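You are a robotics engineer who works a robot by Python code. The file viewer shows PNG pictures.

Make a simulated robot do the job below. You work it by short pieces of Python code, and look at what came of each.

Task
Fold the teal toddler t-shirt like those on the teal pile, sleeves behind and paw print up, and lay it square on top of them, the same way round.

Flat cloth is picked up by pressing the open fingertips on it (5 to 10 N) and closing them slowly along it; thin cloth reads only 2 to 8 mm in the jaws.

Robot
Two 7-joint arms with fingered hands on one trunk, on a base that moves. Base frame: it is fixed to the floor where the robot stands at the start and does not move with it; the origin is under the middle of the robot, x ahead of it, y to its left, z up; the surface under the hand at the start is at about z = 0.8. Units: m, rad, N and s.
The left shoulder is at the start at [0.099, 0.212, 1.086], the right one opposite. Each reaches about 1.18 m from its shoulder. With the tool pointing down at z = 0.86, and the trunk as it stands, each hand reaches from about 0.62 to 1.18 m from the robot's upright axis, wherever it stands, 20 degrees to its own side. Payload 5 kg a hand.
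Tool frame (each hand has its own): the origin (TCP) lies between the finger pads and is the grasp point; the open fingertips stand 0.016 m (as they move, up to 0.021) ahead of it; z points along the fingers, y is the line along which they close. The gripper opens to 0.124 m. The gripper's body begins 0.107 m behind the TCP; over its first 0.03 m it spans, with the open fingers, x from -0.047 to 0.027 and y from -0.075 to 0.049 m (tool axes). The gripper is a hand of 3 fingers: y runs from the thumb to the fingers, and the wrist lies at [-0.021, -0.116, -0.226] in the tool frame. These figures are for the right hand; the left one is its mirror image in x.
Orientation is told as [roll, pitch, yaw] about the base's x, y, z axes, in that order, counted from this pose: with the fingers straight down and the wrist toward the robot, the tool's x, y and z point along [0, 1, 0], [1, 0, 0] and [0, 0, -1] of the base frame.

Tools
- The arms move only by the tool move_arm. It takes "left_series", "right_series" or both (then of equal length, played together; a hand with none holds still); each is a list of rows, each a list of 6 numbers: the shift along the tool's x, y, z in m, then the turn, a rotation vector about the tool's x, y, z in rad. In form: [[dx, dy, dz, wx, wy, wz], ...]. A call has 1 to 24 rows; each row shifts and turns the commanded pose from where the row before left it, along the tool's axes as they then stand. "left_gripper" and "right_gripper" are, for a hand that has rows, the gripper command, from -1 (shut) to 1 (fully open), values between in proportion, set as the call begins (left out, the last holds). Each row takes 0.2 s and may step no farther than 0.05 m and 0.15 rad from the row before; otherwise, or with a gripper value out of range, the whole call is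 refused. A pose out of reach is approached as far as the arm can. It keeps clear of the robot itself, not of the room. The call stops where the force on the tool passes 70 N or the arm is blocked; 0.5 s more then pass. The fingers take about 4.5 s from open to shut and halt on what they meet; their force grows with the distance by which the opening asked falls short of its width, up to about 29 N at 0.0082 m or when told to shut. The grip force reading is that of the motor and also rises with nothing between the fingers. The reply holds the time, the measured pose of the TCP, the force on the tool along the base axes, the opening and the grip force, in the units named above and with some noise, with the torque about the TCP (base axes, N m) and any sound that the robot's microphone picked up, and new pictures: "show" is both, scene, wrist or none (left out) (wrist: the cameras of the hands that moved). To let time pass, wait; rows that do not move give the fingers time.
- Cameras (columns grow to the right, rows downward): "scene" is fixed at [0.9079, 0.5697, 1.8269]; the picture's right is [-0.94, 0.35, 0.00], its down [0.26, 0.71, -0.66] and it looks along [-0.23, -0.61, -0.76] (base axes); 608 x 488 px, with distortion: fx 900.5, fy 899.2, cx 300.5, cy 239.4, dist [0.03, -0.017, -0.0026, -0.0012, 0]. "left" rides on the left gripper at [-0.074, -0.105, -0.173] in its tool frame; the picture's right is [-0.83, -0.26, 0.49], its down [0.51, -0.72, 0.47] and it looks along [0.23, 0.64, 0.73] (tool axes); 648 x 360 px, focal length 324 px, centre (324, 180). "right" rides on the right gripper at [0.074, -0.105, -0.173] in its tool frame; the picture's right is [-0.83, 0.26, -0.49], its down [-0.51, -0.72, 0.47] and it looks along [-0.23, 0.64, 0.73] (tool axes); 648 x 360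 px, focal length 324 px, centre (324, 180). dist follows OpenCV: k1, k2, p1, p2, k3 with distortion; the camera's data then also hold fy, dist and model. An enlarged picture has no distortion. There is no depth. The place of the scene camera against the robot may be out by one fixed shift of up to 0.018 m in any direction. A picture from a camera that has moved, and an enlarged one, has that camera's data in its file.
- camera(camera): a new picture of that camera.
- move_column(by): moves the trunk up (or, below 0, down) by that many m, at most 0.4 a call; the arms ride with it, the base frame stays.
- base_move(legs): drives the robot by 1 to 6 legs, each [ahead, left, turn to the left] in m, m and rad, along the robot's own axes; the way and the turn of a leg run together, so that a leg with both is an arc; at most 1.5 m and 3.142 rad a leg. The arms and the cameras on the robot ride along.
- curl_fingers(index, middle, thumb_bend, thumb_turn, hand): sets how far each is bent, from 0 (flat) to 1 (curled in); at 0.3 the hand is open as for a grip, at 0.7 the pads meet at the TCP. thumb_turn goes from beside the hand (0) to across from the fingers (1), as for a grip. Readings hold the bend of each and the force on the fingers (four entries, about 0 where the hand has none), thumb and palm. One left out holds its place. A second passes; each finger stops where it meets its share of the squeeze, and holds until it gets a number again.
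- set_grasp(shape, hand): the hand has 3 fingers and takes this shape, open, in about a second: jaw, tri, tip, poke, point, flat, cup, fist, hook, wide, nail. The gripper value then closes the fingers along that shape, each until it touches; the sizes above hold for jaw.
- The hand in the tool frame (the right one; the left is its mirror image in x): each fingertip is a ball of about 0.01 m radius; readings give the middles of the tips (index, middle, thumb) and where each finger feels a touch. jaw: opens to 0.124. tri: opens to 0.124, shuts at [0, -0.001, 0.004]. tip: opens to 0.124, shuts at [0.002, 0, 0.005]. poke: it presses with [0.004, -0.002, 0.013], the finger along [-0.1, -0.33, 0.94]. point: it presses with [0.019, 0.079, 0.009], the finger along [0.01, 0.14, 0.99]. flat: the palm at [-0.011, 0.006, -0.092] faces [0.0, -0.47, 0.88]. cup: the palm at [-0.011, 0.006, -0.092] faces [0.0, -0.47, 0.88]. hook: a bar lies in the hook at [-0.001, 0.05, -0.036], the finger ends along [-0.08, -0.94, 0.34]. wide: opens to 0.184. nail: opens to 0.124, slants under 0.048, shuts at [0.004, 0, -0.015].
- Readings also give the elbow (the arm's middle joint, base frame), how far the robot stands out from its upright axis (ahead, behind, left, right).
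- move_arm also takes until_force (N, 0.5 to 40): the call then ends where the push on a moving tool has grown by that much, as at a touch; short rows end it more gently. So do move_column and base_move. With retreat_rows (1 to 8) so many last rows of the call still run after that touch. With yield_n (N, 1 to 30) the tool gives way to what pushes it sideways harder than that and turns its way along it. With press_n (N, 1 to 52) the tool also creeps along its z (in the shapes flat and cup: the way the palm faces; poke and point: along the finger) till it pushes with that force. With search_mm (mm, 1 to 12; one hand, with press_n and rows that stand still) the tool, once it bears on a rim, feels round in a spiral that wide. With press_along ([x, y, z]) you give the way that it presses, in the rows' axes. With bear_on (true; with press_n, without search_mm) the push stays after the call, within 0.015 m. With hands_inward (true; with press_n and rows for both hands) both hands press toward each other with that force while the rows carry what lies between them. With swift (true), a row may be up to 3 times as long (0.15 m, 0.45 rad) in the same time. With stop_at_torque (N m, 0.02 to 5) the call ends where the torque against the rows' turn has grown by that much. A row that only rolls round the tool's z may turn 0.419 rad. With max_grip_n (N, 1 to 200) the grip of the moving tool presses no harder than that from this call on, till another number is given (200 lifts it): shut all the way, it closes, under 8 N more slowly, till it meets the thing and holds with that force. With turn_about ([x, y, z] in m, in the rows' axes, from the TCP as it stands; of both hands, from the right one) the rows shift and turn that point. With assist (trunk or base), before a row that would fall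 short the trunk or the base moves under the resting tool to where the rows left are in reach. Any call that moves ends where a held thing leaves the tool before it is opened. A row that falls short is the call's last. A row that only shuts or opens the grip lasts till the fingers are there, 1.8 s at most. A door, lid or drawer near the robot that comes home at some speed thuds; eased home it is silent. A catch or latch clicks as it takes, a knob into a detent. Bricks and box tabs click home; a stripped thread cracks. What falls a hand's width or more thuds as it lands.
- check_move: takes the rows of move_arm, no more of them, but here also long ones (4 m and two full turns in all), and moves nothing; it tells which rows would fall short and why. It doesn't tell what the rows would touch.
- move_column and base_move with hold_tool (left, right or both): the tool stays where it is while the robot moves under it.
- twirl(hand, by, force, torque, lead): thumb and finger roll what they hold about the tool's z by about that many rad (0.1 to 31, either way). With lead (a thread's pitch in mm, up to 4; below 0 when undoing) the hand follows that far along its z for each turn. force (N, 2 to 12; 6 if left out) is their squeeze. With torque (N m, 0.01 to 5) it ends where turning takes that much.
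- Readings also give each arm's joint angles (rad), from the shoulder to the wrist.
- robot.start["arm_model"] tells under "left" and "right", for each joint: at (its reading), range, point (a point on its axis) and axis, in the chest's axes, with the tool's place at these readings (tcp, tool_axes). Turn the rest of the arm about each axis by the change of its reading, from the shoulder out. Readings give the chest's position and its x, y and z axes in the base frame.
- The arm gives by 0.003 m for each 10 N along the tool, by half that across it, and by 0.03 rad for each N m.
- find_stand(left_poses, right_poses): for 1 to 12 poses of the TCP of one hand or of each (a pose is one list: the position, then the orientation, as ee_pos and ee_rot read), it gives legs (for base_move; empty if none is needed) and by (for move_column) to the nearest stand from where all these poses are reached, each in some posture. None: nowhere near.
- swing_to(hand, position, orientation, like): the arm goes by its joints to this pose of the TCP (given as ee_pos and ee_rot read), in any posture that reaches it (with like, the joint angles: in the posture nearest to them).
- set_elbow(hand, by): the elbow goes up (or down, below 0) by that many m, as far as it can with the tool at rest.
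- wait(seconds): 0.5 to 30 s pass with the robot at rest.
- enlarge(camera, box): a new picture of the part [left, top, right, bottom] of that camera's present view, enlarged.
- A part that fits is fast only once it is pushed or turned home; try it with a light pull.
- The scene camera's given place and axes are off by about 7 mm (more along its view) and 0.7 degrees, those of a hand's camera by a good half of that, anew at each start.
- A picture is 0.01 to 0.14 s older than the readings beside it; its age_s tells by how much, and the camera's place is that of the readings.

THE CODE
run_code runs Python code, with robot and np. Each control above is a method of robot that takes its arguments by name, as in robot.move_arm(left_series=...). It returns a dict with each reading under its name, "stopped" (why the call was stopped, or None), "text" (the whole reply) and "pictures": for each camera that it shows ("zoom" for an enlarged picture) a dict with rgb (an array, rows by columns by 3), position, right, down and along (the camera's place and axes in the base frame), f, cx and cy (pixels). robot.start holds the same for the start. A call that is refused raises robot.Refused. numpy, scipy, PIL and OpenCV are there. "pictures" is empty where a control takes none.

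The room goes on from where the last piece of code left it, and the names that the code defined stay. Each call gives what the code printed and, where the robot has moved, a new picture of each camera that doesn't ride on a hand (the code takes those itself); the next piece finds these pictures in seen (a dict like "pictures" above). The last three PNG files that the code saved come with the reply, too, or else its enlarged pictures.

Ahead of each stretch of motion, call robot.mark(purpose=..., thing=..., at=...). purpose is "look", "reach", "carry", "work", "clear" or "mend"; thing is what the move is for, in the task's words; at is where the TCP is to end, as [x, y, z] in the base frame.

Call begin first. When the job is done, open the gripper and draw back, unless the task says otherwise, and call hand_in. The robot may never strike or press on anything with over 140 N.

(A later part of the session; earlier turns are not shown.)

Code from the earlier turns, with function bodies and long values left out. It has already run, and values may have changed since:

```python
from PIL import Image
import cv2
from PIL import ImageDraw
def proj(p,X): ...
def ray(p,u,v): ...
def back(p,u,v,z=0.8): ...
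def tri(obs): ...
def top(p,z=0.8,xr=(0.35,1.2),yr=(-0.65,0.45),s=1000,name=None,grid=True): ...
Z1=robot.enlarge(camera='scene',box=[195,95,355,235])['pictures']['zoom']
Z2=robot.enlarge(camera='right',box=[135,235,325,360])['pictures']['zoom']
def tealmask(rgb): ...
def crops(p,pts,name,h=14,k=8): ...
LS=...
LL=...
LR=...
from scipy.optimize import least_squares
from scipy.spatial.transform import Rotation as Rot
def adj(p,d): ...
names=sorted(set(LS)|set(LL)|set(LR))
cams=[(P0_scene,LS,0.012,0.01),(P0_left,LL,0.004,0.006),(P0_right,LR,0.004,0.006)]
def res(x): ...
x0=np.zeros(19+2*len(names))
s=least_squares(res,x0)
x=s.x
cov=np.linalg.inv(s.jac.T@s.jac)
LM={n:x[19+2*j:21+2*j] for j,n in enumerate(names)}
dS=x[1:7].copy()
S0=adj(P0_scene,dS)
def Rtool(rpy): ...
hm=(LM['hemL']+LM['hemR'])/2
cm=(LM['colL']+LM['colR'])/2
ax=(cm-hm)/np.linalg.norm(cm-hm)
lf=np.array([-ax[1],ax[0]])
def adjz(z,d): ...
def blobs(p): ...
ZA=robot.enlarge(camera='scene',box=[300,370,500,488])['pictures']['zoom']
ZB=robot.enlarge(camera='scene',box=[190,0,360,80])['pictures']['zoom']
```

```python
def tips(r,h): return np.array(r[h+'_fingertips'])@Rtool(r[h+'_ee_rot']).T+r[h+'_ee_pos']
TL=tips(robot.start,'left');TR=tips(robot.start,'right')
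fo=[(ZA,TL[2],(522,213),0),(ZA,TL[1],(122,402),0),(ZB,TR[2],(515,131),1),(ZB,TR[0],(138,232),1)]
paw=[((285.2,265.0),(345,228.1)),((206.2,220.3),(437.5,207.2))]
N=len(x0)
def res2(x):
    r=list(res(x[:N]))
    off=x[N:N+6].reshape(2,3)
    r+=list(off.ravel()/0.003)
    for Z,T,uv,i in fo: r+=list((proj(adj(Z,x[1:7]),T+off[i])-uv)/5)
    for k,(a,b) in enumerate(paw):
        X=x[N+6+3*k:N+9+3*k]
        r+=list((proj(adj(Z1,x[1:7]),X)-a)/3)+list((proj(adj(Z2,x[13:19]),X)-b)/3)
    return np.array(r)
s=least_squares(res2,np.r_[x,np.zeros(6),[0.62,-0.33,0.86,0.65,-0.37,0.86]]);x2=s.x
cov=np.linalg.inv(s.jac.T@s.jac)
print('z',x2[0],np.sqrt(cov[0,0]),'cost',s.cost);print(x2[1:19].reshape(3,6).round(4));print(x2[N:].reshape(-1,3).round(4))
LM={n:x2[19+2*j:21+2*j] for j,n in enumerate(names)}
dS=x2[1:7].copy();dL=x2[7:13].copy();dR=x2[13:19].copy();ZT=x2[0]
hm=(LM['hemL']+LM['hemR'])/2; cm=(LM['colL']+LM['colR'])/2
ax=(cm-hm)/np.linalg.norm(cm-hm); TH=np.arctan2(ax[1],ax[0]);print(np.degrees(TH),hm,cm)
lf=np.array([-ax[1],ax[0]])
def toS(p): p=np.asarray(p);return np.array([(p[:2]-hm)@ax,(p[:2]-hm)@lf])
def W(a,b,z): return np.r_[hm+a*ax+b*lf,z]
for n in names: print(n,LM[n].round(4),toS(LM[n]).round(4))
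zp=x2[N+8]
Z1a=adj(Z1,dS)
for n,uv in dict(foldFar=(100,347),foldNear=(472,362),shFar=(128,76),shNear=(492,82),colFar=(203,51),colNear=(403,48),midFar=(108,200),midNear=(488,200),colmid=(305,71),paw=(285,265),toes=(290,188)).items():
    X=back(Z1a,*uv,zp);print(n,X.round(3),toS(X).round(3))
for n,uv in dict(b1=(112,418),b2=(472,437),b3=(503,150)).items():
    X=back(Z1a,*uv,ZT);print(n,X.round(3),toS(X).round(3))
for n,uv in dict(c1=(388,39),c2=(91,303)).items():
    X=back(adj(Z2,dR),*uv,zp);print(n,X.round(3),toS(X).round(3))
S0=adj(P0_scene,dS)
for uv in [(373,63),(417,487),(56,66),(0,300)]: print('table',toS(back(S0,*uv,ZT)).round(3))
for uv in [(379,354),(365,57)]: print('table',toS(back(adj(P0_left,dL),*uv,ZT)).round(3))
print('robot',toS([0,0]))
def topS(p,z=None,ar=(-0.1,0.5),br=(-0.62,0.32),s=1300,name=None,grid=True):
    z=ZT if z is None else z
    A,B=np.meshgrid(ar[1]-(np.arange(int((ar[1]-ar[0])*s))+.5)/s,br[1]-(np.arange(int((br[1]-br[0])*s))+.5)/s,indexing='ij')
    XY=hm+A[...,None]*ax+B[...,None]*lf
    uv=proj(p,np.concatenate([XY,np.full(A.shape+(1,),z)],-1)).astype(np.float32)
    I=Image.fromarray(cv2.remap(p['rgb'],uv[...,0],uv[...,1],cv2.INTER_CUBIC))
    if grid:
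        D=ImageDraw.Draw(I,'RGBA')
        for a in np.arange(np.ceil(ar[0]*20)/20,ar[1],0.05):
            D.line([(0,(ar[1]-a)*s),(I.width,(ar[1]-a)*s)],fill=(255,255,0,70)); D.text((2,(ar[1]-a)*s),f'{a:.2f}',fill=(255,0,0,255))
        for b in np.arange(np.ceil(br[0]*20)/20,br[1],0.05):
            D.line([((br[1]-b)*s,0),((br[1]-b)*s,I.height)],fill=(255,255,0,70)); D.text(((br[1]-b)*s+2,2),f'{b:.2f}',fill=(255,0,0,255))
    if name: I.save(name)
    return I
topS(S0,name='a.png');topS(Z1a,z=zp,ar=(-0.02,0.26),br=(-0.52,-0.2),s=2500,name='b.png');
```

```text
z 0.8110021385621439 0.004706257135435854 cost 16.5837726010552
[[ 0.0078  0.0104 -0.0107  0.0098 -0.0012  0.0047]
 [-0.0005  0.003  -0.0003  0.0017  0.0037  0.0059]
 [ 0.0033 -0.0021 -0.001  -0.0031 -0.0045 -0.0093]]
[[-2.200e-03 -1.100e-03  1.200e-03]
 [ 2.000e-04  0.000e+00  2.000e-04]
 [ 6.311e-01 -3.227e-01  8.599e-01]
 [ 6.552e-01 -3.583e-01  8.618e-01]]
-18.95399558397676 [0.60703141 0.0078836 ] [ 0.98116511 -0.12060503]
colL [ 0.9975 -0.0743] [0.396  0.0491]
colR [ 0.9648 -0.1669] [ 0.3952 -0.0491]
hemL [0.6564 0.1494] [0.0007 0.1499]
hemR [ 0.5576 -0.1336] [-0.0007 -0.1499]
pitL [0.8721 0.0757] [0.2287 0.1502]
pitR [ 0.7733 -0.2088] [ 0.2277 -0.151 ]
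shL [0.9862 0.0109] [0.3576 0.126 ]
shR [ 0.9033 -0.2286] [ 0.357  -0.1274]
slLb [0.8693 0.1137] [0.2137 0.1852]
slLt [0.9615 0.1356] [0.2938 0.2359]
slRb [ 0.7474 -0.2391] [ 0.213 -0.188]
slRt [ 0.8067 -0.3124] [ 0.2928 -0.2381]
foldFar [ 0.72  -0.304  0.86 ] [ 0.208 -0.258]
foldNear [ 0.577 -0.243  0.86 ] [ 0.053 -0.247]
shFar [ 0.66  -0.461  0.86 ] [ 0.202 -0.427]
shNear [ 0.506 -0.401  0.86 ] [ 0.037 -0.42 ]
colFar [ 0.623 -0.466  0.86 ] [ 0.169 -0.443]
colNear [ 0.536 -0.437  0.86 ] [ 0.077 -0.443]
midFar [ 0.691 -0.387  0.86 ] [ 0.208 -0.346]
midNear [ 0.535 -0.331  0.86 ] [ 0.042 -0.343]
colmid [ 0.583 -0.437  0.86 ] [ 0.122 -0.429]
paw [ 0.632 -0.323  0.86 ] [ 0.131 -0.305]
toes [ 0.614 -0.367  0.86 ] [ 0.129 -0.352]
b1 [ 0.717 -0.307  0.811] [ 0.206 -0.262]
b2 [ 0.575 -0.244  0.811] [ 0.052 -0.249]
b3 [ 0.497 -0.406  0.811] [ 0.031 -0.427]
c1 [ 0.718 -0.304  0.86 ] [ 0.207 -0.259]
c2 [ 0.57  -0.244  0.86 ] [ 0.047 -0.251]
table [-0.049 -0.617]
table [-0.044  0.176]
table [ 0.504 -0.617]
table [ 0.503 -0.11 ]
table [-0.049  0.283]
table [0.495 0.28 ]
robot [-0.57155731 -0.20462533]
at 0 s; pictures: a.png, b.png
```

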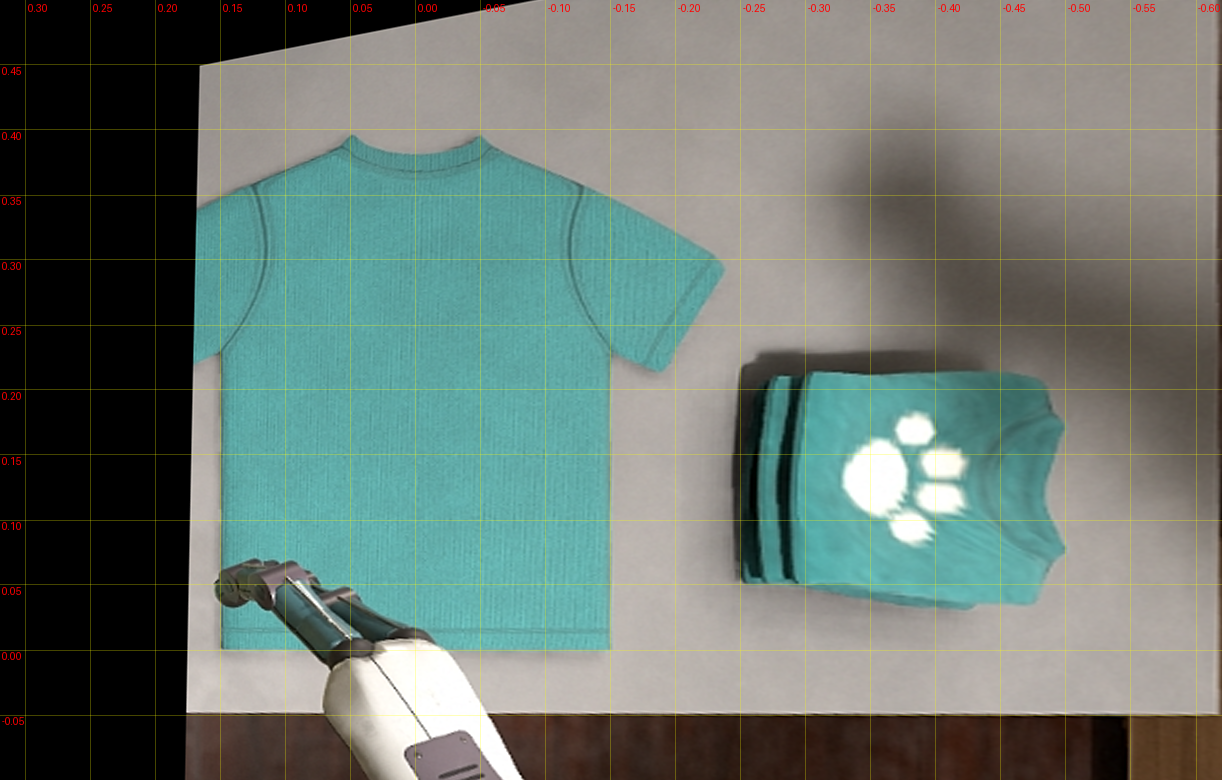

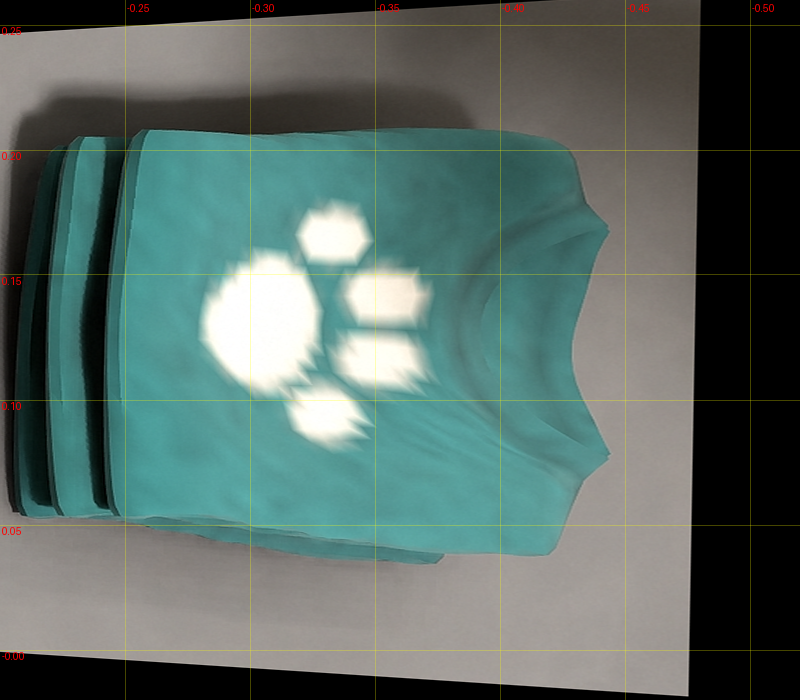

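```python
robot.enlarge(camera='scene',box=[130,215,235,300])
robot.enlarge(camera='scene',box=[205,165,285,230])
robot.enlarge(camera='right',box=[140,315,215,360])
for uv in [(450,107),(575,100),(292,65),(535,440),(590,460)]: print(uv,back(S0,*uv,0).round(2),toS(back(S0,*uv,0)).round(2))
```

```text
(450, 107) [-0.22 -1.21 -0.  ] [-0.39 -1.42]
(575, 100) [-0.59 -1.1   0.  ] [-0.78 -1.44]
(292, 65) [ 0.16 -1.56  0.  ] [ 0.08 -1.63]
(535, 440) [ 0.09 -0.14  0.  ] [-0.44 -0.31]
(590, 460) [ 0.   -0.06  0.  ] [-0.55 -0.26]
at 0 s; pictures: 009_zoom.png, 010_zoom.png, 011_zoom.png
```

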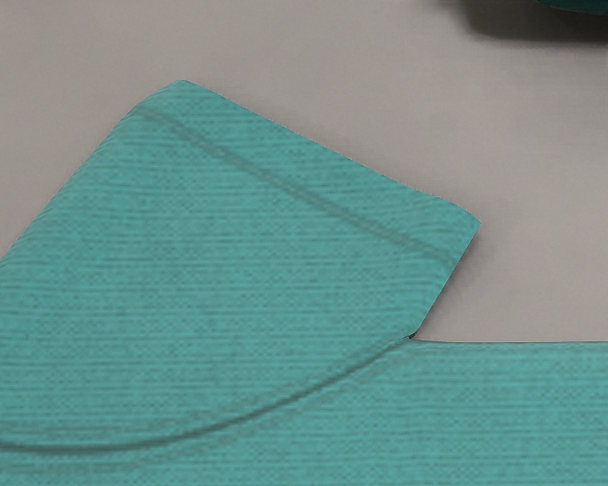

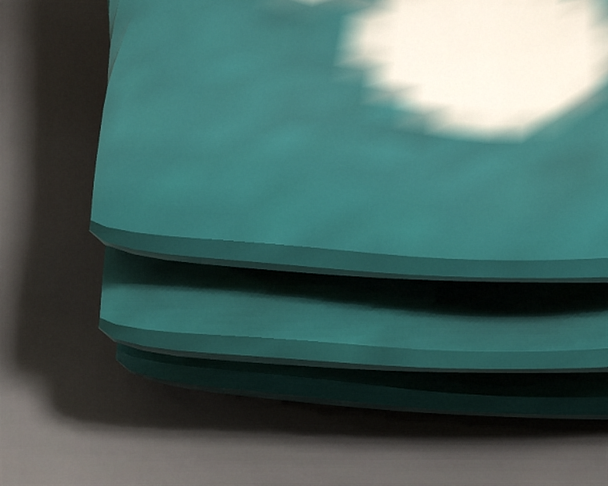

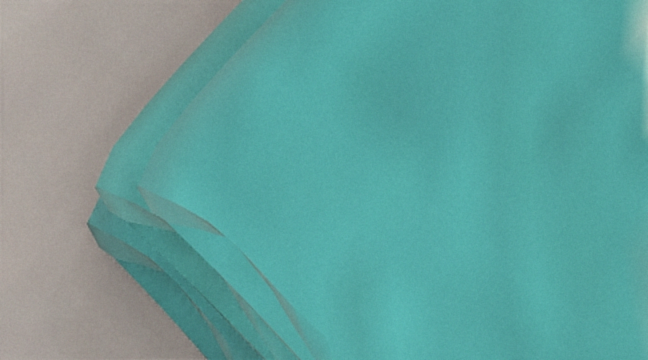

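```python
AM=robot.start['arm_model']
def rv(v): return Rot.from_rotvec(v).as_matrix()
def Rz(t): return rv([0,0,t])
def fk(h,q):
    m=AM[h];R=np.eye(3);t=np.zeros(3);P=[];A=[]
    for i in range(7):
        p=np.array(m['point'][i]);a=np.array(m['axis'][i]);a=a/np.linalg.norm(a)
        P.append(R@p+t);A.append(R@a)
        Ri=rv(a*(q[i]-m['at'][i]));t=R@(p-Ri@p)+t;R=R@Ri
    return R@np.array(m['tcp'])+t,R@np.array(m['tool_axes']).T,np.array(P),np.array(A)
R00=np.array([[0,1,0],[1,0,0],[0,0,-1.]]).T
ax3=np.r_[ax,0];lf3=np.r_[lf,0]
def ori(yaw,roll=0,pitch=0):
    # yaw in shirt frame (deg), then roll about shirt axis a, pitch about b
    return rv(lf3*np.radians(pitch))@rv(ax3*np.radians(roll))@Rz(TH+np.radians(yaw))@R00
def rpy(R): return Rot.from_matrix(R@R00.T).as_euler('xyz')
def pose(p,R): return list(map(float,np.r_[p,rpy(R)]))
# roll>0 about +a: fingers (down) swing toward +b (left)
print(ori(0,30)[:,2]@lf3)
z=ZT+0.016
tests={
 'Lfold Lfar':([pose(W(.265,.2,z),ori(0,-25)),pose(W(.265,-.04,z+.02),ori(0,55))],[pose(W(.04,.135,z),ori(0,-25)),pose(W(.04,.025,z+.02),ori(0,55))]),
 'Lfold Rfar':([pose(W(.04,.135,z),ori(0,-25)),pose(W(.04,.025,z+.02),ori(0,55))],[pose(W(.265,.2,z),ori(0,-25)),pose(W(.265,-.04,z+.02),ori(0,55))]),
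 'Rfold Rfar':([pose(W(.04,-.135,z),ori(0,25)),pose(W(.04,-.025,z+.02),ori(0,-55))],[pose(W(.265,-.2,z),ori(0,25)),pose(W(.265,.04,z+.02),ori(0,-55))]),
 'Rfold Lfar':([pose(W(.265,-.2,z),ori(0,25)),pose(W(.265,.04,z+.02),ori(0,-55))],[pose(W(.04,-.135,z),ori(0,25)),pose(W(.04,-.025,z+.02),ori(0,-55))]),
}
for k,(l,r) in tests.items():
    o=robot.find_stand(left_poses=l,right_poses=r);print(k,o.get('text') if isinstance(o,dict) else o)
```

```text
0.49999999999999983
Lfold Lfar legs: [[0.075, 0.0, 0.0]]
by: 0.1
Lfold Rfar legs: [[0.15, 0.0, 0.0]]
by: 0.0
Rfold Rfar legs: [[0.075, 0.075, 0.0]]
by: 0.0
Rfold Lfar legs: []
by: 0.0
at 0 s; pictures: scene
```

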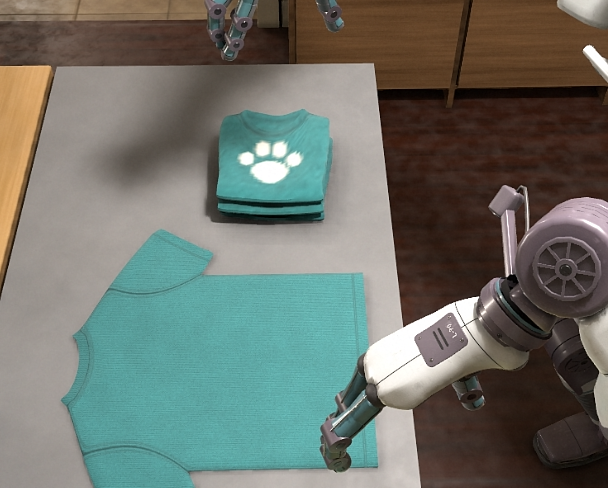

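```python
import time
RNG={h:np.array(AM[h]['range']) for h in AM}
C0=np.array(robot.start['chest position']);CA0=np.array(robot.start['chest axes']).T
def chest(stand):
    a,b,hd,dz=stand
    R=Rz(TH+np.radians(hd));return W(a,b,0)+R@(C0*[1,0,1]+[0,0,dz]),R@CA0
def rod(a,t):
    K=np.array([[0,-a[2],a[1]],[a[2],0,-a[0]],[-a[1],a[0],0]]);return np.eye(3)+np.sin(t)*K+(1-np.cos(t))*K@K
PRE={h:(np.array(AM[h]['point']),np.array([np.array(a)/np.linalg.norm(a) for a in AM[h]['axis']]),np.array(AM[h]['at']),np.array(AM[h]['tcp']),np.array(AM[h]['tool_axes']).T) for h in AM}
def fk(h,q):
    p_,a_,at,tcp,ta=PRE[h];R=np.eye(3);t=np.zeros(3);P=np.zeros((7,3));A=np.zeros((7,3))
    for i in range(7):
        P[i]=R@p_[i]+t;A[i]=R@a_[i]
        Rn=R@rod(a_[i],q[i]-at[i]);t=P[i]-Rn@p_[i];R=Rn
    return R@tcp+t,R@ta,P,A
def ik(h,p,R,q,ch,it=25,ns=0.15):
    c,Rc=ch;pl=Rc.T@(p-c);Rl=Rc.T@R;lo,hi=RNG[h].T;q=q.copy()
    for k in range(it):
        t,Rt,P,A=fk(h,q);E=Rl@Rt.T
        w=0.5*np.array([E[2,1]-E[1,2],E[0,2]-E[2,0],E[1,0]-E[0,1]])
        if np.trace(E)<1: w=Rot.from_matrix(E).as_rotvec()
        e=np.r_[pl-t,w*0.3]
        J=np.vstack([np.cross(A,t-P).T,A.T*0.3])
        Ji=J.T@np.linalg.inv(J@J.T+1e-4*np.eye(6))
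        g=np.exp(-(q-lo)/0.25)-np.exp(-(hi-q)/0.25)
        dq=Ji@e+((np.eye(7)-Ji@J)@g*ns if k<it-4 else 0)
        dq*=min(1,0.4/np.abs(dq).max());q=np.clip(q+dq,lo,hi)
    t,Rt,P,A=fk(h,q)
    err=np.linalg.norm(pl-t)+0.3*Rot.from_matrix(Rl@Rt.T).magnitude()
    return q,err,np.minimum(q-lo,hi-q).min(),P@Rc.T+c
def caps(h,p,R,P,op=0.02):
    s=1 if h=='right' else -1
    T=lambda x,y,z:p+R@np.array([s*x,y,z])
    return [(T(-.004,op/2+.012,-.005),T(-.005,.045,-.07),.024),(T(-.005,.045,-.07),T(-.01,.02,-.12),.03),(T(0,-op/2-.01,-.005),T(0,-.055,-.10),.018),(T(-.01,0,-.125),T(-.021,-.116,-.226),.042),
            (T(-.021,-.116,-.226),T(-.021,-.116,-.227),.06),(T(.074,-.105,-.173),T(.075,-.115,-.19),.025),(P[5],P[3],.052),(P[3],P[1],.06)]
_t=np.linspace(0,1,12)[:,None]
def cdist(c1,c2):
    A=np.vstack([a+(b-a)*_t for a,b,r in c1]);ra=np.repeat([r for a,b,r in c1],12)
    B=np.vstack([a+(b-a)*_t for a,b,r in c2]);rb=np.repeat([r for a,b,r in c2],12)
    return (np.linalg.norm(A[:,None]-B[None],axis=-1)-ra[:,None]-rb[None]).min()
Q0={h:np.array(AM[h]['at']) for h in AM}
def evalpath(stand,L,Rr,q0=None,verbose=False):
    ch=chest(stand);q=dict(q0 or Q0);mm={'left':9,'right':9};cl=9;er=0;low=9
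    for i,(l,r) in enumerate(zip(L,Rr)):
        cs={}
        for h,(p,R) in (('left',l),('right',r)):
            q[h],e,m,P=ik(h,p,R,q[h],ch,it=30 if i==0 else 14);mm[h]=min(mm[h],m);er=max(er,e);cs[h]=caps(h,p,R,P)
            low=min(low,min(min(a[2],b[2])-r_ for a,b,r_ in cs[h][3:])-ZT)
            if verbose: print(h,q[h].round(2),round(e,3),'elbow',toS(P[3]).round(2),P[3][2].round(2))
        d=cdist(cs['left'],cs['right']);cl=min(cl,d)
        if verbose: print('  clear',round(d,3))
    return dict(mL=round(mm['left'],2),mR=round(mm['right'],2),clear=round(cl,3),err=round(er,3),low=round(low,3))
def sidepath(sg,far,r0=25,r1=55,yaw={'left':0,'right':0},n=3):
    out={'left':[],'right':[]}
    for t in np.linspace(0,1,n):
        for h in out:
            a,rad=(0.265,0.12) if h==far else (0.04,0.055)
            out[h].append((W(a,sg*(0.08+rad*np.cos(np.pi*t)),z+rad*np.sin(np.pi*t)*0.9+0.015*t),ori(yaw[h],sg*(-r0+(r0+r1)*t))))
    return out['left'],out['right']
t0=time.time()
for stand in [(-0.57,-0.2,19,0),(-0.57,-0.2,19,0.15),(-0.55,0,0,0),(-0.55,0,0,0.15),(-0.5,-0.05,0,0.25),(-0.55,0.1,-20,0.15)]:
    for sg in (1,-1):
        for far in ('left','right'):
            print(stand,sg,far,evalpath(stand,*sidepath(sg,far)))
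print(time.time()-t0)
```

```text
(-0.57, -0.2, 19, 0) 1 left {'mL': np.float64(0.24), 'mR': np.float64(0.0), 'clear': np.float64(0.006), 'err': np.float64(0.041), 'low': np.float64(0.045)}
(-0.57, -0.2, 19, 0) 1 right {'mL': np.float64(0.02), 'mR': np.float64(0.32), 'clear': np.float64(0.049), 'err': np.float64(0.0), 'low': np.float64(0.045)}
(-0.57, -0.2, 19, 0) -1 left {'mL': np.float64(0.3), 'mR': np.float64(0.01), 'clear': np.float64(0.029), 'err': np.float64(0.0), 'low': np.float64(0.022)}
(-0.57, -0.2, 19, 0) -1 right {'mL': np.float64(0.28), 'mR': np.float64(0.09), 'clear': np.float64(0.053), 'err': np.float64(0.0), 'low': np.float64(0.045)}
(-0.57, -0.2, 19, 0.15) 1 left {'mL': np.float64(0.31), 'mR': np.float64(0.0), 'clear': np.float64(0.02), 'err': np.float64(0.172), 'low': np.float64(0.045)}
(-0.57, -0.2, 19, 0.15) 1 right {'mL': np.float64(0.0), 'mR': np.float64(0.12), 'clear': np.float64(0.055), 'err': np.float64(0.035), 'low': np.float64(0.045)}
(-0.57, -0.2, 19, 0.15) -1 left {'mL': np.float64(0.28), 'mR': np.float64(0.02), 'clear': np.float64(0.03), 'err': np.float64(0.0), 'low': np.float64(0.045)}
(-0.57, -0.2, 19, 0.15) -1 right {'mL': np.float64(0.25), 'mR': np.float64(0.16), 'clear': np.float64(0.059), 'err': np.float64(0.0), 'low': np.float64(0.045)}
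(-0.55, 0, 0, 0) 1 left {'mL': np.float64(0.08), 'mR': np.float64(0.11), 'clear': np.float64(0.048), 'err': np.float64(0.0), 'low': np.float64(0.045)}
(-0.55, 0, 0, 0) 1 right {'mL': np.float64(0.07), 'mR': np.float64(0.33), 'clear': np.float64(0.053), 'err': np.float64(0.0), 'low': np.float64(0.045)}
(-0.55, 0, 0, 0) -1 left {'mL': np.float64(0.31), 'mR': np.float64(0.07), 'clear': np.float64(0.048), 'err': np.float64(0.0), 'low': np.float64(0.045)}
(-0.55, 0, 0, 0) -1 right {'mL': np.float64(0.11), 'mR': np.float64(0.14), 'clear': np.float64(0.055), 'err': np.float64(0.0), 'low': np.float64(0.045)}
(-0.55, 0, 0, 0.15) 1 left {'mL': np.float64(0.09), 'mR': np.float64(0.0), 'clear': np.float64(0.048), 'err': np.float64(0.011), 'low': np.float64(0.045)}
(-0.55, 0, 0, 0.15) 1 right {'mL': np.float64(0.0), 'mR': np.float64(0.3), 'clear': np.float64(0.059), 'err': np.float64(0.003), 'low': np.float64(0.045)}
(-0.55, 0, 0, 0.15) -1 left {'mL': np.float64(0.32), 'mR': np.float64(0.04), 'clear': np.float64(0.051), 'err': np.float64(0.0), 'low': np.float64(0.045)}
(-0.55, 0, 0, 0.15) -1 right {'mL': np.float64(0.22), 'mR': np.float64(0.19), 'clear': np.float64(0.063), 'err': np.float64(0.0), 'low': np.float64(0.045)}
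(-0.5, -0.05, 0, 0.25) 1 left {'mL': np.float64(0.06), 'mR': np.float64(0.0), 'clear': np.float64(0.05), 'err': np.float64(0.083), 'low': np.float64(0.045)}
(-0.5, -0.05, 0, 0.25) 1 right {'mL': np.float64(0.0), 'mR': np.float64(0.17), 'clear': np.float64(0.066), 'err': np.float64(0.187), 'low': np.float64(0.045)}
(-0.5, -0.05, 0, 0.25) -1 left {'mL': np.float64(0.37), 'mR': np.float64(0.0), 'clear': np.float64(0.059), 'err': np.float64(0.022), 'low': np.float64(0.045)}
(-0.5, -0.05, 0, 0.25) -1 right {'mL': np.float64(0.14), 'mR': np.float64(0.18), 'clear': np.float64(0.071), 'err': np.float64(0.0), 'low': np.float64(0.045)}
(-0.55, 0.1, -20, 0.15) 1 left {'mL': np.float64(0.0), 'mR': np.float64(0.26), 'clear': np.float64(0.06), 'err': np.float64(0.0), 'low': np.float64(0.045)}
(-0.55, 0.1, -20, 0.15) 1 right {'mL': np.float64(0.0), 'mR': np.float64(0.06), 'clear': np.float64(0.049), 'err': np.float64(0.0), 'low': np.float64(0.045)}
(-0.55, 0.1, -20, 0.15) -1 left {'mL': np.float64(0.3), 'mR': np.float64(0.04), 'clear': np.float64(0.059), 'err': np.float64(0.0), 'low': np.float64(0.045)}
(-0.55, 0.1, -20, 0.15) -1 right {'mL': np.float64(0.18), 'mR': np.float64(0.12), 'clear': np.float64(0.054), 'err': np.float64(0.0), 'low': np.float64(0.045)}
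0.565300703048706
at 0 s; pictures: none, as the robot has not moved
```

```python
import itertools
def score(e): return min(e['mL'],e['mR'])-(5*max(0,0.035-e['clear']))-10*e['err']
def halfpath(y,a0,a1,p0,p1,bb=0.06):
    L=[];R_=[]
    for t in np.linspace(0,1,3):
        a=(a0+a1)/2+(a0-a1)/2*np.cos(np.pi*t);zz=z+0.15*np.sin(np.pi*t)
        L.append((W(a,bb,zz),ori(-y,0,p0+(p1-p0)*t)));R_.append((W(a,-bb,zz),ori(y,0,p0+(p1-p0)*t)))
    return L,R_
def carrypath(y,bb=0.06):
    L=[];R_=[]
    for (a,b,zz,th) in [(0.2,0,z,0),(0.25,-0.05,z+0.25,20),(0.18,-0.25,z+0.27,55),(0.125,-0.42,z+0.24,88),(0.13,-0.26,z+0.07,88)]:
        d=np.array([-np.sin(np.radians(th)),np.cos(np.radians(th))])*bb
        L.append((W(a+d[0],b+d[1],zz),ori(th-y)));R_.append((W(a-d[0],b-d[1],zz),ori(th+y)))
    return L,R_
f=lambda e:{k:float(v) for k,v in e.items()}
for stand in [(-0.57,-0.2,19,0),(-0.57,-0.2,19,0.08),(-0.62,-0.1,10,0.05),(-0.6,-0.05,0,0.05),(-0.6,-0.15,0,0.05),(-0.55,-0.15,10,0.05),(-0.65,-0.2,19,0.05)]:
    print(stand)
    for sg in (1,-1):
        for far in ('left','right'):
            best=[]
            for yl,yr in itertools.product([-30,-15,0],[0,15,30]):
                e=evalpath(stand,*sidepath(sg,far,25,50,{'left':yl,'right':yr}));best.append((score(e),yl,yr,f(e)))
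            best.sort(key=lambda t:-t[0]);print('  ',sg,far,best[0][1:])
    print('   half',f(evalpath(stand,*halfpath(35,0.03,0.35,0,40))))
    print('   carry',f(evalpath(stand,*carrypath(35))))
```

```text
(-0.57, -0.2, 19, 0)
   1 left (-30, 0, {'mL': 0.47, 'mR': 0.01, 'clear': 0.021, 'err': 0.0, 'low': 0.062})
   1 right (-30, 0, {'mL': 0.21, 'mR': 0.32, 'clear': 0.046, 'err': 0.0, 'low': 0.062})
   -1 left (-30, 30, {'mL': 0.37, 'mR': 0.05, 'clear': 0.06, 'err': 0.0, 'low': -0.008})
   -1 right (-30, 30, {'mL': 0.35, 'mR': 0.26, 'clear': 0.064, 'err': 0.0, 'low': 0.05})
   half {'mL': 0.0, 'mR': 0.06, 'clear': 0.017, 'err': 0.064, 'low': 0.066}
   carry {'mL': 0.0, 'mR': 0.0, 'clear': 0.017, 'err': 0.486, 'low': 0.005}
(-0.57, -0.2, 19, 0.08)
   1 left (-30, 30, {'mL': 0.46, 'mR': 0.0, 'clear': 0.064, 'err': 0.039, 'low': -0.023})
   1 right (-30, 0, {'mL': 0.23, 'mR': 0.26, 'clear': 0.049, 'err': 0.0, 'low': 0.062})
   -1 left (-30, 30, {'mL': 0.36, 'mR': 0.11, 'clear': 0.064, 'err': 0.0, 'low': 0.044})
   -1 right (-30, 30, {'mL': 0.36, 'mR': 0.31, 'clear': 0.064, 'err': 0.0, 'low': 0.058})
   half {'mL': 0.0, 'mR': 0.01, 'clear': 0.017, 'err': 0.07, 'low': 0.066}
   carry {'mL': 0.0, 'mR': 0.0, 'clear': 0.017, 'err': 0.479, 'low': 0.063}
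(-0.62, -0.1, 10, 0.05)
   1 left (-30, 30, {'mL': 0.43, 'mR': 0.12, 'clear': 0.064, 'err': 0.0, 'low': 0.041})
   1 right (-30, 0, {'mL': 0.19, 'mR': 0.28, 'clear': 0.042, 'err': 0.0, 'low': 0.062})
   -1 left (-30, 30, {'mL': 0.32, 'mR': 0.16, 'clear': 0.063, 'err': 0.0, 'low': 0.022})
   -1 right (-30, 15, {'mL': 0.41, 'mR': 0.31, 'clear': 0.06, 'err': 0.0, 'low': 0.058})
   half {'mL': 0.0, 'mR': 0.0, 'clear': 0.017, 'err': 0.14, 'low': 0.066}
   carry {'mL': 0.0, 'mR': 0.0, 'clear': -0.041, 'err': 0.69, 'low': 0.099}
(-0.6, -0.05, 0, 0.05)
   1 left (-30, 30, {'mL': 0.36, 'mR': 0.24, 'clear': 0.064, 'err': 0.0, 'low': 0.052})
   1 right (-30, 0, {'mL': 0.1, 'mR': 0.17, 'clear': 0.042, 'err': 0.0, 'low': 0.062})
   -1 left (-30, 30, {'mL': 0.49, 'mR': 0.2, 'clear': 0.065, 'err': 0.0, 'low': 0.044})
   -1 right (-30, 15, {'mL': 0.28, 'mR': 0.35, 'clear': 0.06, 'err': 0.0, 'low': 0.058})
   half {'mL': 0.25, 'mR': 0.0, 'clear': 0.017, 'err': 0.169, 'low': 0.066}
   carry {'mL': 0.0, 'mR': 0.0, 'clear': -0.073, 'err': 0.818, 'low': 0.099}
(-0.6, -0.15, 0, 0.05)
   1 left (-30, 30, {'mL': 0.38, 'mR': 0.12, 'clear': 0.064, 'err': 0.0, 'low': -0.0})
   1 right (-30, 30, {'mL': 0.08, 'mR': 0.0, 'clear': 0.065, 'err': 0.023, 'low': 0.058})
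   -1 left (-30, 30, {'mL': 0.58, 'mR': 0.21, 'clear': 0.065, 'err': 0.0, 'low': 0.049})
   -1 right (-30, 30, {'mL': 0.24, 'mR': 0.15, 'clear': 0.064, 'err': 0.0, 'low': 0.058})
   half {'mL': 0.05, 'mR': 0.0, 'clear': 0.017, 'err': 0.157, 'low': 0.066}
   carry {'mL': 0.1, 'mR': 0.0, 'clear': -0.014, 'err': 0.621, 'low': 0.099}
(-0.55, -0.15, 10, 0.05)
   1 left (-30, 30, {'mL': 0.38, 'mR': 0.0, 'clear': 0.064, 'err': 0.008, 'low': -0.021})
   1 right (-30, 0, {'mL': 0.12, 'mR': 0.22, 'clear': 0.049, 'err': 0.0, 'low': 0.062})
   -1 left (-30, 30, {'mL': 0.5, 'mR': 0.09, 'clear': 0.065, 'err': 0.0, 'low': 0.032})
   -1 right (-30, 15, {'mL': 0.22, 'mR': 0.22, 'clear': 0.06, 'err': 0.0, 'low': 0.058})
   half {'mL': 0.19, 'mR': 0.0, 'clear': 0.017, 'err': 0.005, 'low': 0.066}
   carry {'mL': 0.03, 'mR': 0.0, 'clear': 0.017, 'err': 0.514, 'low': 0.044}
(-0.65, -0.2, 19, 0.05)
   1 left (-30, 30, {'mL': 0.33, 'mR': 0.03, 'clear': 0.035, 'err': 0.0, 'low': 0.016})
   1 right (-30, 30, {'mL': 0.32, 'mR': 0.32, 'clear': 0.065, 'err': 0.0, 'low': 0.058})
   -1 left (-30, 30, {'mL': 0.23, 'mR': 0.16, 'clear': 0.051, 'err': 0.0, 'low': 0.046})
   -1 right (-30, 15, {'mL': 0.52, 'mR': 0.33, 'clear': 0.054, 'err': 0.0, 'low': 0.043})
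   half {'mL': 0.37, 'mR': 0.0, 'clear': 0.017, 'err': 0.159, 'low': 0.066}
   carry {'mL': 0.0, 'mR': 0.0, 'clear': -0.004, 'err': 0.571, 'low': 0.099}
at 0 s; pictures: none, as the robot has not moved
```

```python
np.set_printoptions(suppress=True,linewidth=150)
st=(-0.62,-0.15,15,0.05)
print(evalpath(st,*halfpath(35,0.03,0.35,0,40),verbose=True))
print(evalpath(st,*halfpath(35,0.03,0.35,0,-40),verbose=True))
print(evalpath(st,*carrypath(35),verbose=True))
Qf=dict(Q0);Qf['right']=Q0['right']*[1,1,1,1,1,-1,1]+[0,0,0,0,np.pi,0,np.pi]
print(evalpath(st,*carrypath(35),q0=Qf,verbose=True))
print(ori(0,0,40)[:,2]@ax3)
```

```text
left [ 1.77  0.8  -1.24  2.06  1.1  -1.1   0.35] 0.0 elbow [-0.34  0.47] 1.0
right [ 1.88  0.89 -1.41  2.25 -2.34  1.27 -2.09] 0.0 elbow [-0.08 -0.59] 1.04
  clear 0.017
left [ 2.13  0.42 -1.26  1.3   1.61 -1.46  0.06] 0.0 elbow [-0.19  0.35] 1.11
right [ 2.16  0.74 -1.34  1.61 -1.62  1.37 -2.56] 0.0 elbow [-0.03 -0.52] 1.13
  clear 0.017
left [ 2.07  0.04 -1.35  0.5   1.68 -1.59 -0.29] 0.109 elbow [-0.11  0.19] 1.08
right [ 2.08  0.17 -1.33  0.24 -1.44  1.53 -3.  ] 0.11 elbow [ 0.   -0.25] 1.09
  clear 0.017
{'mL': np.float64(0.42), 'mR': np.float64(0.0), 'clear': np.float64(0.017), 'err': np.float64(0.11), 'low': np.float64(0.066)}
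left [ 1.77  0.8  -1.24  2.06  1.1  -1.1   0.35] 0.0 elbow [-0.34  0.47] 1.0
right [ 1.88  0.89 -1.41  2.25 -2.34  1.27 -2.09] 0.0 elbow [-0.08 -0.59] 1.04
  clear 0.017
left [ 1.92  0.66 -1.15  1.83  1.02 -0.99  0.22] 0.0 elbow [-0.27  0.44] 1.04
right [ 2.08  0.87 -1.37  2.05 -2.41  1.21 -2.28] 0.0 elbow [-0.06 -0.57] 1.1
  clear 0.017
left [ 1.7   0.46 -1.17  1.41  0.59 -0.42  0.14] 0.0 elbow [-0.25  0.36] 0.93
right [ 1.75  0.76 -1.34  1.7  -2.86  0.83 -2.19] 0.118 elbow [-0.06 -0.53] 0.98
  clear 0.017
{'mL': np.float64(0.46), 'mR': np.float64(0.0), 'clear': np.float64(0.017), 'err': np.float64(0.118), 'low': np.float64(0.041)}
left [ 1.87  0.55 -1.26  1.56  1.23 -1.05  0.09] 0.0 elbow [-0.24  0.4 ] 1.01
right [ 1.94  0.81 -1.4   1.82 -2.17  1.09 -2.4 ] 0.0 elbow [-0.05 -0.55] 1.05
  clear 0.017
left [ 2.2   0.39 -1.21  1.5   1.2  -1.38  0.55] 0.0 elbow [-0.18  0.34] 1.15
right [ 2.25  0.79 -1.28  1.51 -1.57  1.25 -3.  ] 0.041 elbow [-0.04 -0.54] 1.16
  clear 0.017
left [ 2.42  0.03 -1.41  1.58  1.13 -1.77  1.56] 0.0 elbow [-0.12  0.18] 1.24
right [ 2.    0.86 -0.78  1.34 -1.36  1.72 -3.  ] 0.315 elbow [-0.06 -0.58] 1.09
  clear 0.017
left [ 2.63 -0.4  -1.61  1.13  1.5  -1.92  2.19] 0.096 elbow [-0.15 -0.03] 1.31
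right [ 1.95  0.75 -0.53  0.95 -1.3   2.01 -3.  ] 0.603 elbow [-0.04 -0.54] 1.07
  clear 0.011
left [ 2.47 -0.19 -1.84  1.57  1.39 -1.73  2.38] 0.0 elbow [-0.11  0.08] 1.25
right [ 1.66  0.67 -0.58  1.27 -1.53  1.94 -3.  ] 0.501 elbow [-0.06 -0.51] 0.96
  clear -0.004
{'mL': np.float64(0.0), 'mR': np.float64(0.0), 'clear': np.float64(-0.004), 'err': np.float64(0.603), 'low': np.float64(0.089)}
left [ 1.87  0.55 -1.26  1.56  1.23 -1.05  0.09] 0.0 elbow [-0.24  0.4 ] 1.01
right [ 1.87  0.8  -1.32  1.82  0.95 -1.13  0.71] 0.0 elbow [-0.06 -0.55] 1.03
  clear 0.017
left [ 2.2   0.39 -1.21  1.5   1.2  -1.38  0.55] 0.0 elbow [-0.18  0.34] 1.15
right [ 2.19  0.78 -1.2   1.51  1.53 -1.29  0.02] 0.0 elbow [-0.04 -0.54] 1.15
  clear 0.017
left [ 2.42  0.03 -1.41  1.58  1.13 -1.77  1.56] 0.0 elbow [-0.12  0.18] 1.24
right [ 2.16  0.98 -1.1   1.41  1.97 -1.57 -0.8 ] 0.0 elbow [-0.09 -0.62] 1.14
  clear 0.017
left [ 2.63 -0.4  -1.61  1.13  1.5  -1.92  2.19] 0.096 elbow [-0.15 -0.03] 1.31
right [ 2.19  1.1  -1.2   1.31  2.16 -1.91 -1.45] 0.0 elbow [-0.12 -0.66] 1.15
  clear -0.033
left [ 2.47 -0.19 -1.84  1.57  1.39 -1.73  2.38] 0.0 elbow [-0.11  0.08] 1.25
right [ 2.01  0.96 -1.31  1.44  2.09 -1.56 -1.4 ] 0.0 elbow [-0.08 -0.61] 1.09
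  clear 0.012
{'mL': np.float64(0.0), 'mR': np.float64(0.09), 'clear': np.float64(-0.033), 'err': np.float64(0.096), 'low': np.float64(0.099)}
-0.6427876096865391
at 0 s; pictures: none, as the robot has not moved
```

```python
def halfpath(yl,yr,a0,a1,p0,p1,bb=0.06):
    L=[];R_=[]
    for t in np.linspace(0,1,3):
        a=(a0+a1)/2+(a0-a1)/2*np.cos(np.pi*t);zz=z+0.15*np.sin(np.pi*t)
        L.append((W(a,bb,zz),ori(yl,0,p0+(p1-p0)*t)));R_.append((W(a,-bb,zz),ori(yr,0,p0+(p1-p0)*t)))
    return L,R_
def carrypath(yl,yr,bb=0.06):
    L=[];R_=[]
    for (a,b,zz,th) in [(0.2,0,z,0),(0.22,-0.05,z+0.22,20),(0.18,-0.25,z+0.26,55),(0.125,-0.42,z+0.22,88),(0.13,-0.26,z+0.07,88)]:
        d=np.array([-np.sin(np.radians(th)),np.cos(np.radians(th))])*bb
        L.append((W(a+d[0],b+d[1],zz),ori(th+yl)));R_.append((W(a-d[0],b-d[1],zz),ori(th+yr)))
    return L,R_
def score(e): return min(e['mL'],e['mR'])-(8*max(0,0.02-e['clear']))-10*e['err']-5*max(0,0.04-e['low'])
def allph(stand):
    out={}
    for sg in (1,-1):
        best=[]
        for far in ('left','right'):
            for yl,yr in [(-30,0),(-30,30),(-15,15)]:
                e=evalpath(stand,*sidepath(sg,far,25,50,{'left':yl,'right':yr}),q0=Qf);best.append((round(float(score(e)),2),far,yl,yr))
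        out[sg]=max(best)
    out['half']=max((round(float(score(evalpath(stand,*halfpath(yl,yr,0.03,0.35,0,25),q0=Qf))),2),yl,yr) for yl,yr in [(-35,35),(-70,10)])
    out['carry']=max((round(float(score(evalpath(stand,*carrypath(yl,yr),q0=Qf))),2),yl,yr) for yl,yr in [(-35,35),(-70,10),(-60,20),(-90,0)])
    return out
rs=[]
for a,b,hd,dz in itertools.product([-0.62,-0.55,-0.48],[-0.3,-0.2,-0.1],[0,10,19,30],[0,0.1]):
    o=allph((a,b,hd,dz));rs.append((min(v[0] for v in o.values()),(a,b,hd,dz),o))
rs.sort(key=lambda t:-t[0])
for r in rs[:12]: print(r)
for dz in (0,0.05,0.1): print(dz,allph((-0.57,-0.2046,19,dz)))
```

```text
(0.26, (-0.62, -0.1, 0, 0), {1: (0.31, 'left', -30, 30), -1: (0.27, 'right', -30, 30), 'half': (0.26, -35, 35), 'carry': (0.34, -90, 0)})
(0.24, (-0.62, -0.1, 0, 0.1), {1: (0.4, 'left', -30, 30), -1: (0.24, 'right', -30, 30), 'half': (0.31, -35, 35), 'carry': (0.35, -90, 0)})
(0.24, (-0.55, -0.3, 19, 0), {1: (0.26, 'left', -30, 30), -1: (0.24, 'right', -30, 30), 'half': (0.24, -35, 35), 'carry': (0.38, -90, 0)})
(0.23, (-0.55, -0.2, 10, 0.1), {1: (0.33, 'left', -30, 30), -1: (0.23, 'right', -30, 30), 'half': (0.23, -35, 35), 'carry': (0.35, -90, 0)})
(0.19, (-0.55, -0.2, 10, 0), {1: (0.21, 'left', -30, 30), -1: (0.21, 'right', -30, 30), 'half': (0.19, -35, 35), 'carry': (0.36, -90, 0)})
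(0.18, (-0.55, -0.2, 0, 0.1), {1: (0.18, 'left', -30, 30), -1: (0.18, 'left', -30, 30), 'half': (0.36, -70, 10), 'carry': (0.28, -90, 0)})
(0.18, (-0.48, -0.3, 19, 0.1), {1: (0.26, 'left', -30, 30), -1: (0.19, 'right', -30, 30), 'half': (0.18, -35, 35), 'carry': (0.24, -70, 10)})
(0.17, (-0.55, -0.3, 10, 0.1), {1: (0.18, 'left', -30, 30), -1: (0.17, 'left', -30, 30), 'half': (0.35, -35, 35), 'carry': (0.3, -90, 0)})
(0.16, (-0.55, -0.1, 0, 0.1), {1: (0.33, 'left', -30, 30), -1: (0.16, 'left', -30, 30), 'half': (0.22, -70, 10), 'carry': (0.31, -90, 0)})
(0.15, (-0.55, -0.2, 19, 0.1), {1: (0.25, 'left', -30, 30), -1: (0.25, 'right', -30, 30), 'half': (0.15, -35, 35), 'carry': (0.19, -90, 0)})
(0.14, (-0.55, -0.3, 10, 0), {1: (0.15, 'left', -30, 30), -1: (0.14, 'left', -15, 15), 'half': (0.31, -35, 35), 'carry': (0.29, -90, 0)})
(0.14, (-0.48, -0.3, 19, 0), {1: (0.14, 'left', -30, 30), -1: (0.15, 'right', -30, 30), 'half': (0.2, -70, 10), 'carry': (0.25, -70, 10)})
0 {1: (0.21, 'right', -30, 30), -1: (0.22, 'right', -30, 30), 'half': (0.11, -35, 35), 'carry': (0.21, -90, 0)}
0.05 {1: (0.23, 'left', -30, 30), -1: (0.25, 'right', -30, 30), 'half': (0.11, -35, 35), 'carry': (0.2, -90, 0)}
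0.1 {1: (0.29, 'left', -30, 30), -1: (0.28, 'right', -30, 30), 'half': (-0.08, -35, 35), 'carry': (0.2, -90, 0)}
at 0 s; pictures: none, as the robot has not moved
```

```python
for stand in [(-0.62,-0.1,0,0),(-0.62,-0.1,0,0.1),(-0.58,-0.1,0,0.0),(-0.58,-0.1,0,0.1),(-0.6,-0.15,8,0.05)]:
    print(stand)
    for sg in (-1,1):
        for far in ('left','right'):
            print('  ',sg,far,[ (y,r1,tuple(f(evalpath(stand,*sidepath(sg,far,15,r1,{'left':-y,'right':y}),q0=Qf)).values())) for y,r1 in [(0,50),(0,60),(15,60)]])
```

```text
(-0.62, -0.1, 0, 0)
   -1 left [(0, 50, (0.45, 0.13, 0.033, 0.0, 0.061)), (0, 60, (0.45, 0.09, 0.033, 0.0, 0.028)), (15, 60, (0.56, 0.13, 0.045, 0.0, 0.003))]
   -1 right [(0, 50, (0.25, 0.2, 0.03, 0.0, 0.061)), (0, 60, (0.24, 0.12, 0.024, 0.0, 0.028)), (15, 60, (0.25, 0.16, 0.044, 0.0, 0.04))]
   1 left [(0, 50, (0.18, 0.32, 0.027, 0.0, 0.061)), (0, 60, (0.12, 0.32, 0.027, 0.0, 0.028)), (15, 60, (0.2, 0.36, 0.045, 0.0, 0.015))]
   1 right [(0, 50, (0.02, 0.12, 0.032, 0.0, 0.049)), (0, 60, (0.01, 0.12, 0.032, 0.0, 0.027)), (15, 60, (0.03, 0.19, 0.047, 0.0, 0.023))]
(-0.62, -0.1, 0, 0.1)
   -1 left [(0, 50, (0.51, 0.09, 0.038, 0.0, 0.061)), (0, 60, (0.51, 0.06, 0.038, 0.0, 0.028)), (15, 60, (0.61, 0.09, 0.049, 0.0, 0.04))]
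   -1 right [(0, 50, (0.27, 0.18, 0.035, 0.0, 0.061)), (0, 60, (0.27, 0.08, 0.03, 0.0, 0.028)), (15, 60, (0.29, 0.13, 0.051, 0.0, 0.04))]
   1 left [(0, 50, (0.22, 0.32, 0.032, 0.0, 0.061)), (0, 60, (0.16, 0.32, 0.033, 0.0, 0.028)), (15, 60, (0.25, 0.41, 0.051, 0.0, 0.04))]
   1 right [(0, 50, (0.0, 0.1, 0.037, 0.021, 0.061)), (0, 60, (0.0, 0.1, 0.037, 0.029, 0.028)), (15, 60, (0.0, 0.17, 0.052, 0.013, 0.04))]
(-0.58, -0.1, 0, 0.0)
   -1 left [(0, 50, (0.4, 0.13, 0.04, 0.0, 0.061)), (0, 60, (0.4, 0.09, 0.04, 0.0, 0.028)), (15, 60, (0.51, 0.13, 0.05, 0.0, 0.023))]
   -1 right [(0, 50, (0.15, 0.17, 0.04, 0.0, 0.061)), (0, 60, (0.14, 0.12, 0.037, 0.0, 0.028)), (15, 60, (0.16, 0.19, 0.053, 0.0, 0.04))]
   1 left [(0, 50, (0.12, 0.22, 0.035, 0.0, 0.061)), (0, 60, (0.06, 0.23, 0.037, 0.0, 0.028)), (15, 60, (0.14, 0.27, 0.052, 0.0, 0.023))]
   1 right [(0, 50, (0.04, 0.18, 0.04, 0.0, 0.056)), (0, 60, (0.04, 0.18, 0.04, 0.0, 0.028)), (15, 60, (0.04, 0.24, 0.053, 0.0, 0.029))]
(-0.58, -0.1, 0, 0.1)
   -1 left [(0, 50, (0.46, 0.1, 0.043, 0.0, 0.061)), (0, 60, (0.46, 0.07, 0.043, 0.0, 0.028)), (15, 60, (0.59, 0.1, 0.054, 0.0, 0.04))]
   -1 right [(0, 50, (0.18, 0.21, 0.044, 0.0, 0.061)), (0, 60, (0.17, 0.13, 0.041, 0.0, 0.028)), (15, 60, (0.19, 0.18, 0.056, 0.0, 0.04))]
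   1 left [(0, 50, (0.15, 0.3, 0.037, 0.0, 0.061)), (0, 60, (0.08, 0.3, 0.039, 0.0, 0.028)), (15, 60, (0.18, 0.36, 0.056, 0.0, 0.04))]
   1 right [(0, 50, (0.0, 0.16, 0.044, 0.022, 0.061)), (0, 60, (0.0, 0.16, 0.044, 0.02, 0.028)), (15, 60, (0.0, 0.22, 0.057, 0.015, 0.04))]
(-0.6, -0.15, 8, 0.05)
   -1 left [(0, 50, (0.5, 0.12, 0.033, 0.0, 0.061)), (0, 60, (0.5, 0.09, 0.033, 0.0, 0.028)), (15, 60, (0.54, 0.12, 0.045, 0.0, 0.02))]
   -1 right [(0, 50, (0.26, 0.18, 0.041, 0.0, 0.061)), (0, 60, (0.26, 0.14, 0.037, 0.0, 0.028)), (15, 60, (0.28, 0.21, 0.054, 0.0, 0.04))]
   1 left [(0, 50, (0.23, 0.28, 0.029, 0.0, 0.061)), (0, 60, (0.17, 0.29, 0.029, 0.0, 0.028)), (15, 60, (0.26, 0.33, 0.048, 0.0, 0.04))]
   1 right [(0, 50, (0.0, 0.23, 0.041, 0.004, 0.061)), (0, 60, (0.0, 0.23, 0.041, 0.011, 0.028)), (15, 60, (0.01, 0.3, 0.055, 0.0, 0.04))]
at 0 s; pictures: none, as the robot has not moved
```

```python
robot.mark(purpose='reach',thing='teal toddler t-shirt',at=W(0.08,0.11,1.05).tolist())
r=robot.base_move(legs=[[-0.01,0.1,-0.32]])
print(r['text'])
ST=r
PL1=robot.camera(camera='left')['pictures']['left'];PR1=robot.camera(camera='right')['pictures']['right']
print(toS(r['robot x, y, heading'][:2]),np.degrees(r['robot x, y, heading'][2]-TH))
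# hand-camera offsets, kept in the tool frame
def hoff(h,d):
    R=Rtool(robot.start[h+'_ee_rot']);return np.r_[R.T@d[:3],R.T@d[3:]]
HO={'left':hoff('left',dL),'right':hoff('right',dR)}
def hcam(h,p,st):
    R=Rtool(st[h+'_ee_rot']);return adj(p,np.r_[R@HO[h][:3],R@HO[h][3:]])
def mark_lm(I,ar=(-0.1,0.5),br=(-0.62,0.32),s=1300,pts=None):
    D=ImageDraw.Draw(I)
    for a,b in (pts if pts is not None else [toS(v) for v in LM.values()]):
        u,v=(br[1]-b)*s,(ar[1]-a)*s;D.ellipse([u-3,v-3,u+3,v+3],outline=(255,0,0))
    return I
mark_lm(topS(hcam('left',PL1,r))).save('a.png');mark_lm(topS(hcam('right',PR1,r))).save('b.png')
```

```text
clock: 1.7
left_ee_pos: [0.7193, 0.0957, 1.0508]
left_ee_rot: [0.003, -0.003, -0.313]
left_ft_force: [-0.1, 0.3, 0.1]
left_moment: [-0.04, -0.02, -0.02]
left_grip_width: 0.1239
left_gripper_force: 0.0
left_shape: jaw
left_bend: [0.3, 0.3, 0.3, 0.97]
left_finger forces: [0.0, 0.0, 0.1, 0.0, 0.1, 0.0]
left_fingertips: [[-0.0082, 0.0709, 0.0047], [0.016, 0.0714, 0.0053], [0.0, -0.0722, 0.002]]
left_joint angles: [2.112, 0.993, -0.997, 2.15, 1.21, -1.717, 1.019]
left_elbow: [0.558, 0.5451, 1.0791]
right_ee_pos: [0.4982, -0.381, 1.1181]
right_ee_rot: [0.005, -0.007, -0.312]
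right_ft_force: [0.2, -0.4, 0.3]
right_moment: [0.05, 0.07, 0.03]
right_grip_width: 0.1237
right_gripper_force: 0.1
right_shape: jaw
right_bend: [0.3, 0.3, 0.3, 0.97]
right_finger forces: [0.0, 0.0, 0.0, 0.1, 0.0, 0.0]
right_fingertips: [[0.0093, 0.0708, 0.0042], [-0.017, 0.0724, 0.0047], [-0.0005, -0.0715, 0.002]]
right_joint angles: [2.285, 1.21, -1.005, 2.182, -1.71, 1.695, -2.234]
right_elbow: [0.0841, -0.6091, 1.121]
trunk travel left (down, up): [-0.274, 0.289]
robot x, y, heading: [0.0062, 0.0982, -0.315]
stands out: [0.77, 0.3, 0.68, 0.74]
chest position: [0.0846, 0.0722, 1.0974]
chest axes: [[0.7671, -0.2502, -0.5907], [0.3106, 0.9505, 0.0007], [0.5613, -0.1841, 0.8069]]
[-0.59758971 -0.10973596] 0.9058250373558276
at 2 s; pictures: scene, a.png, b.png
```

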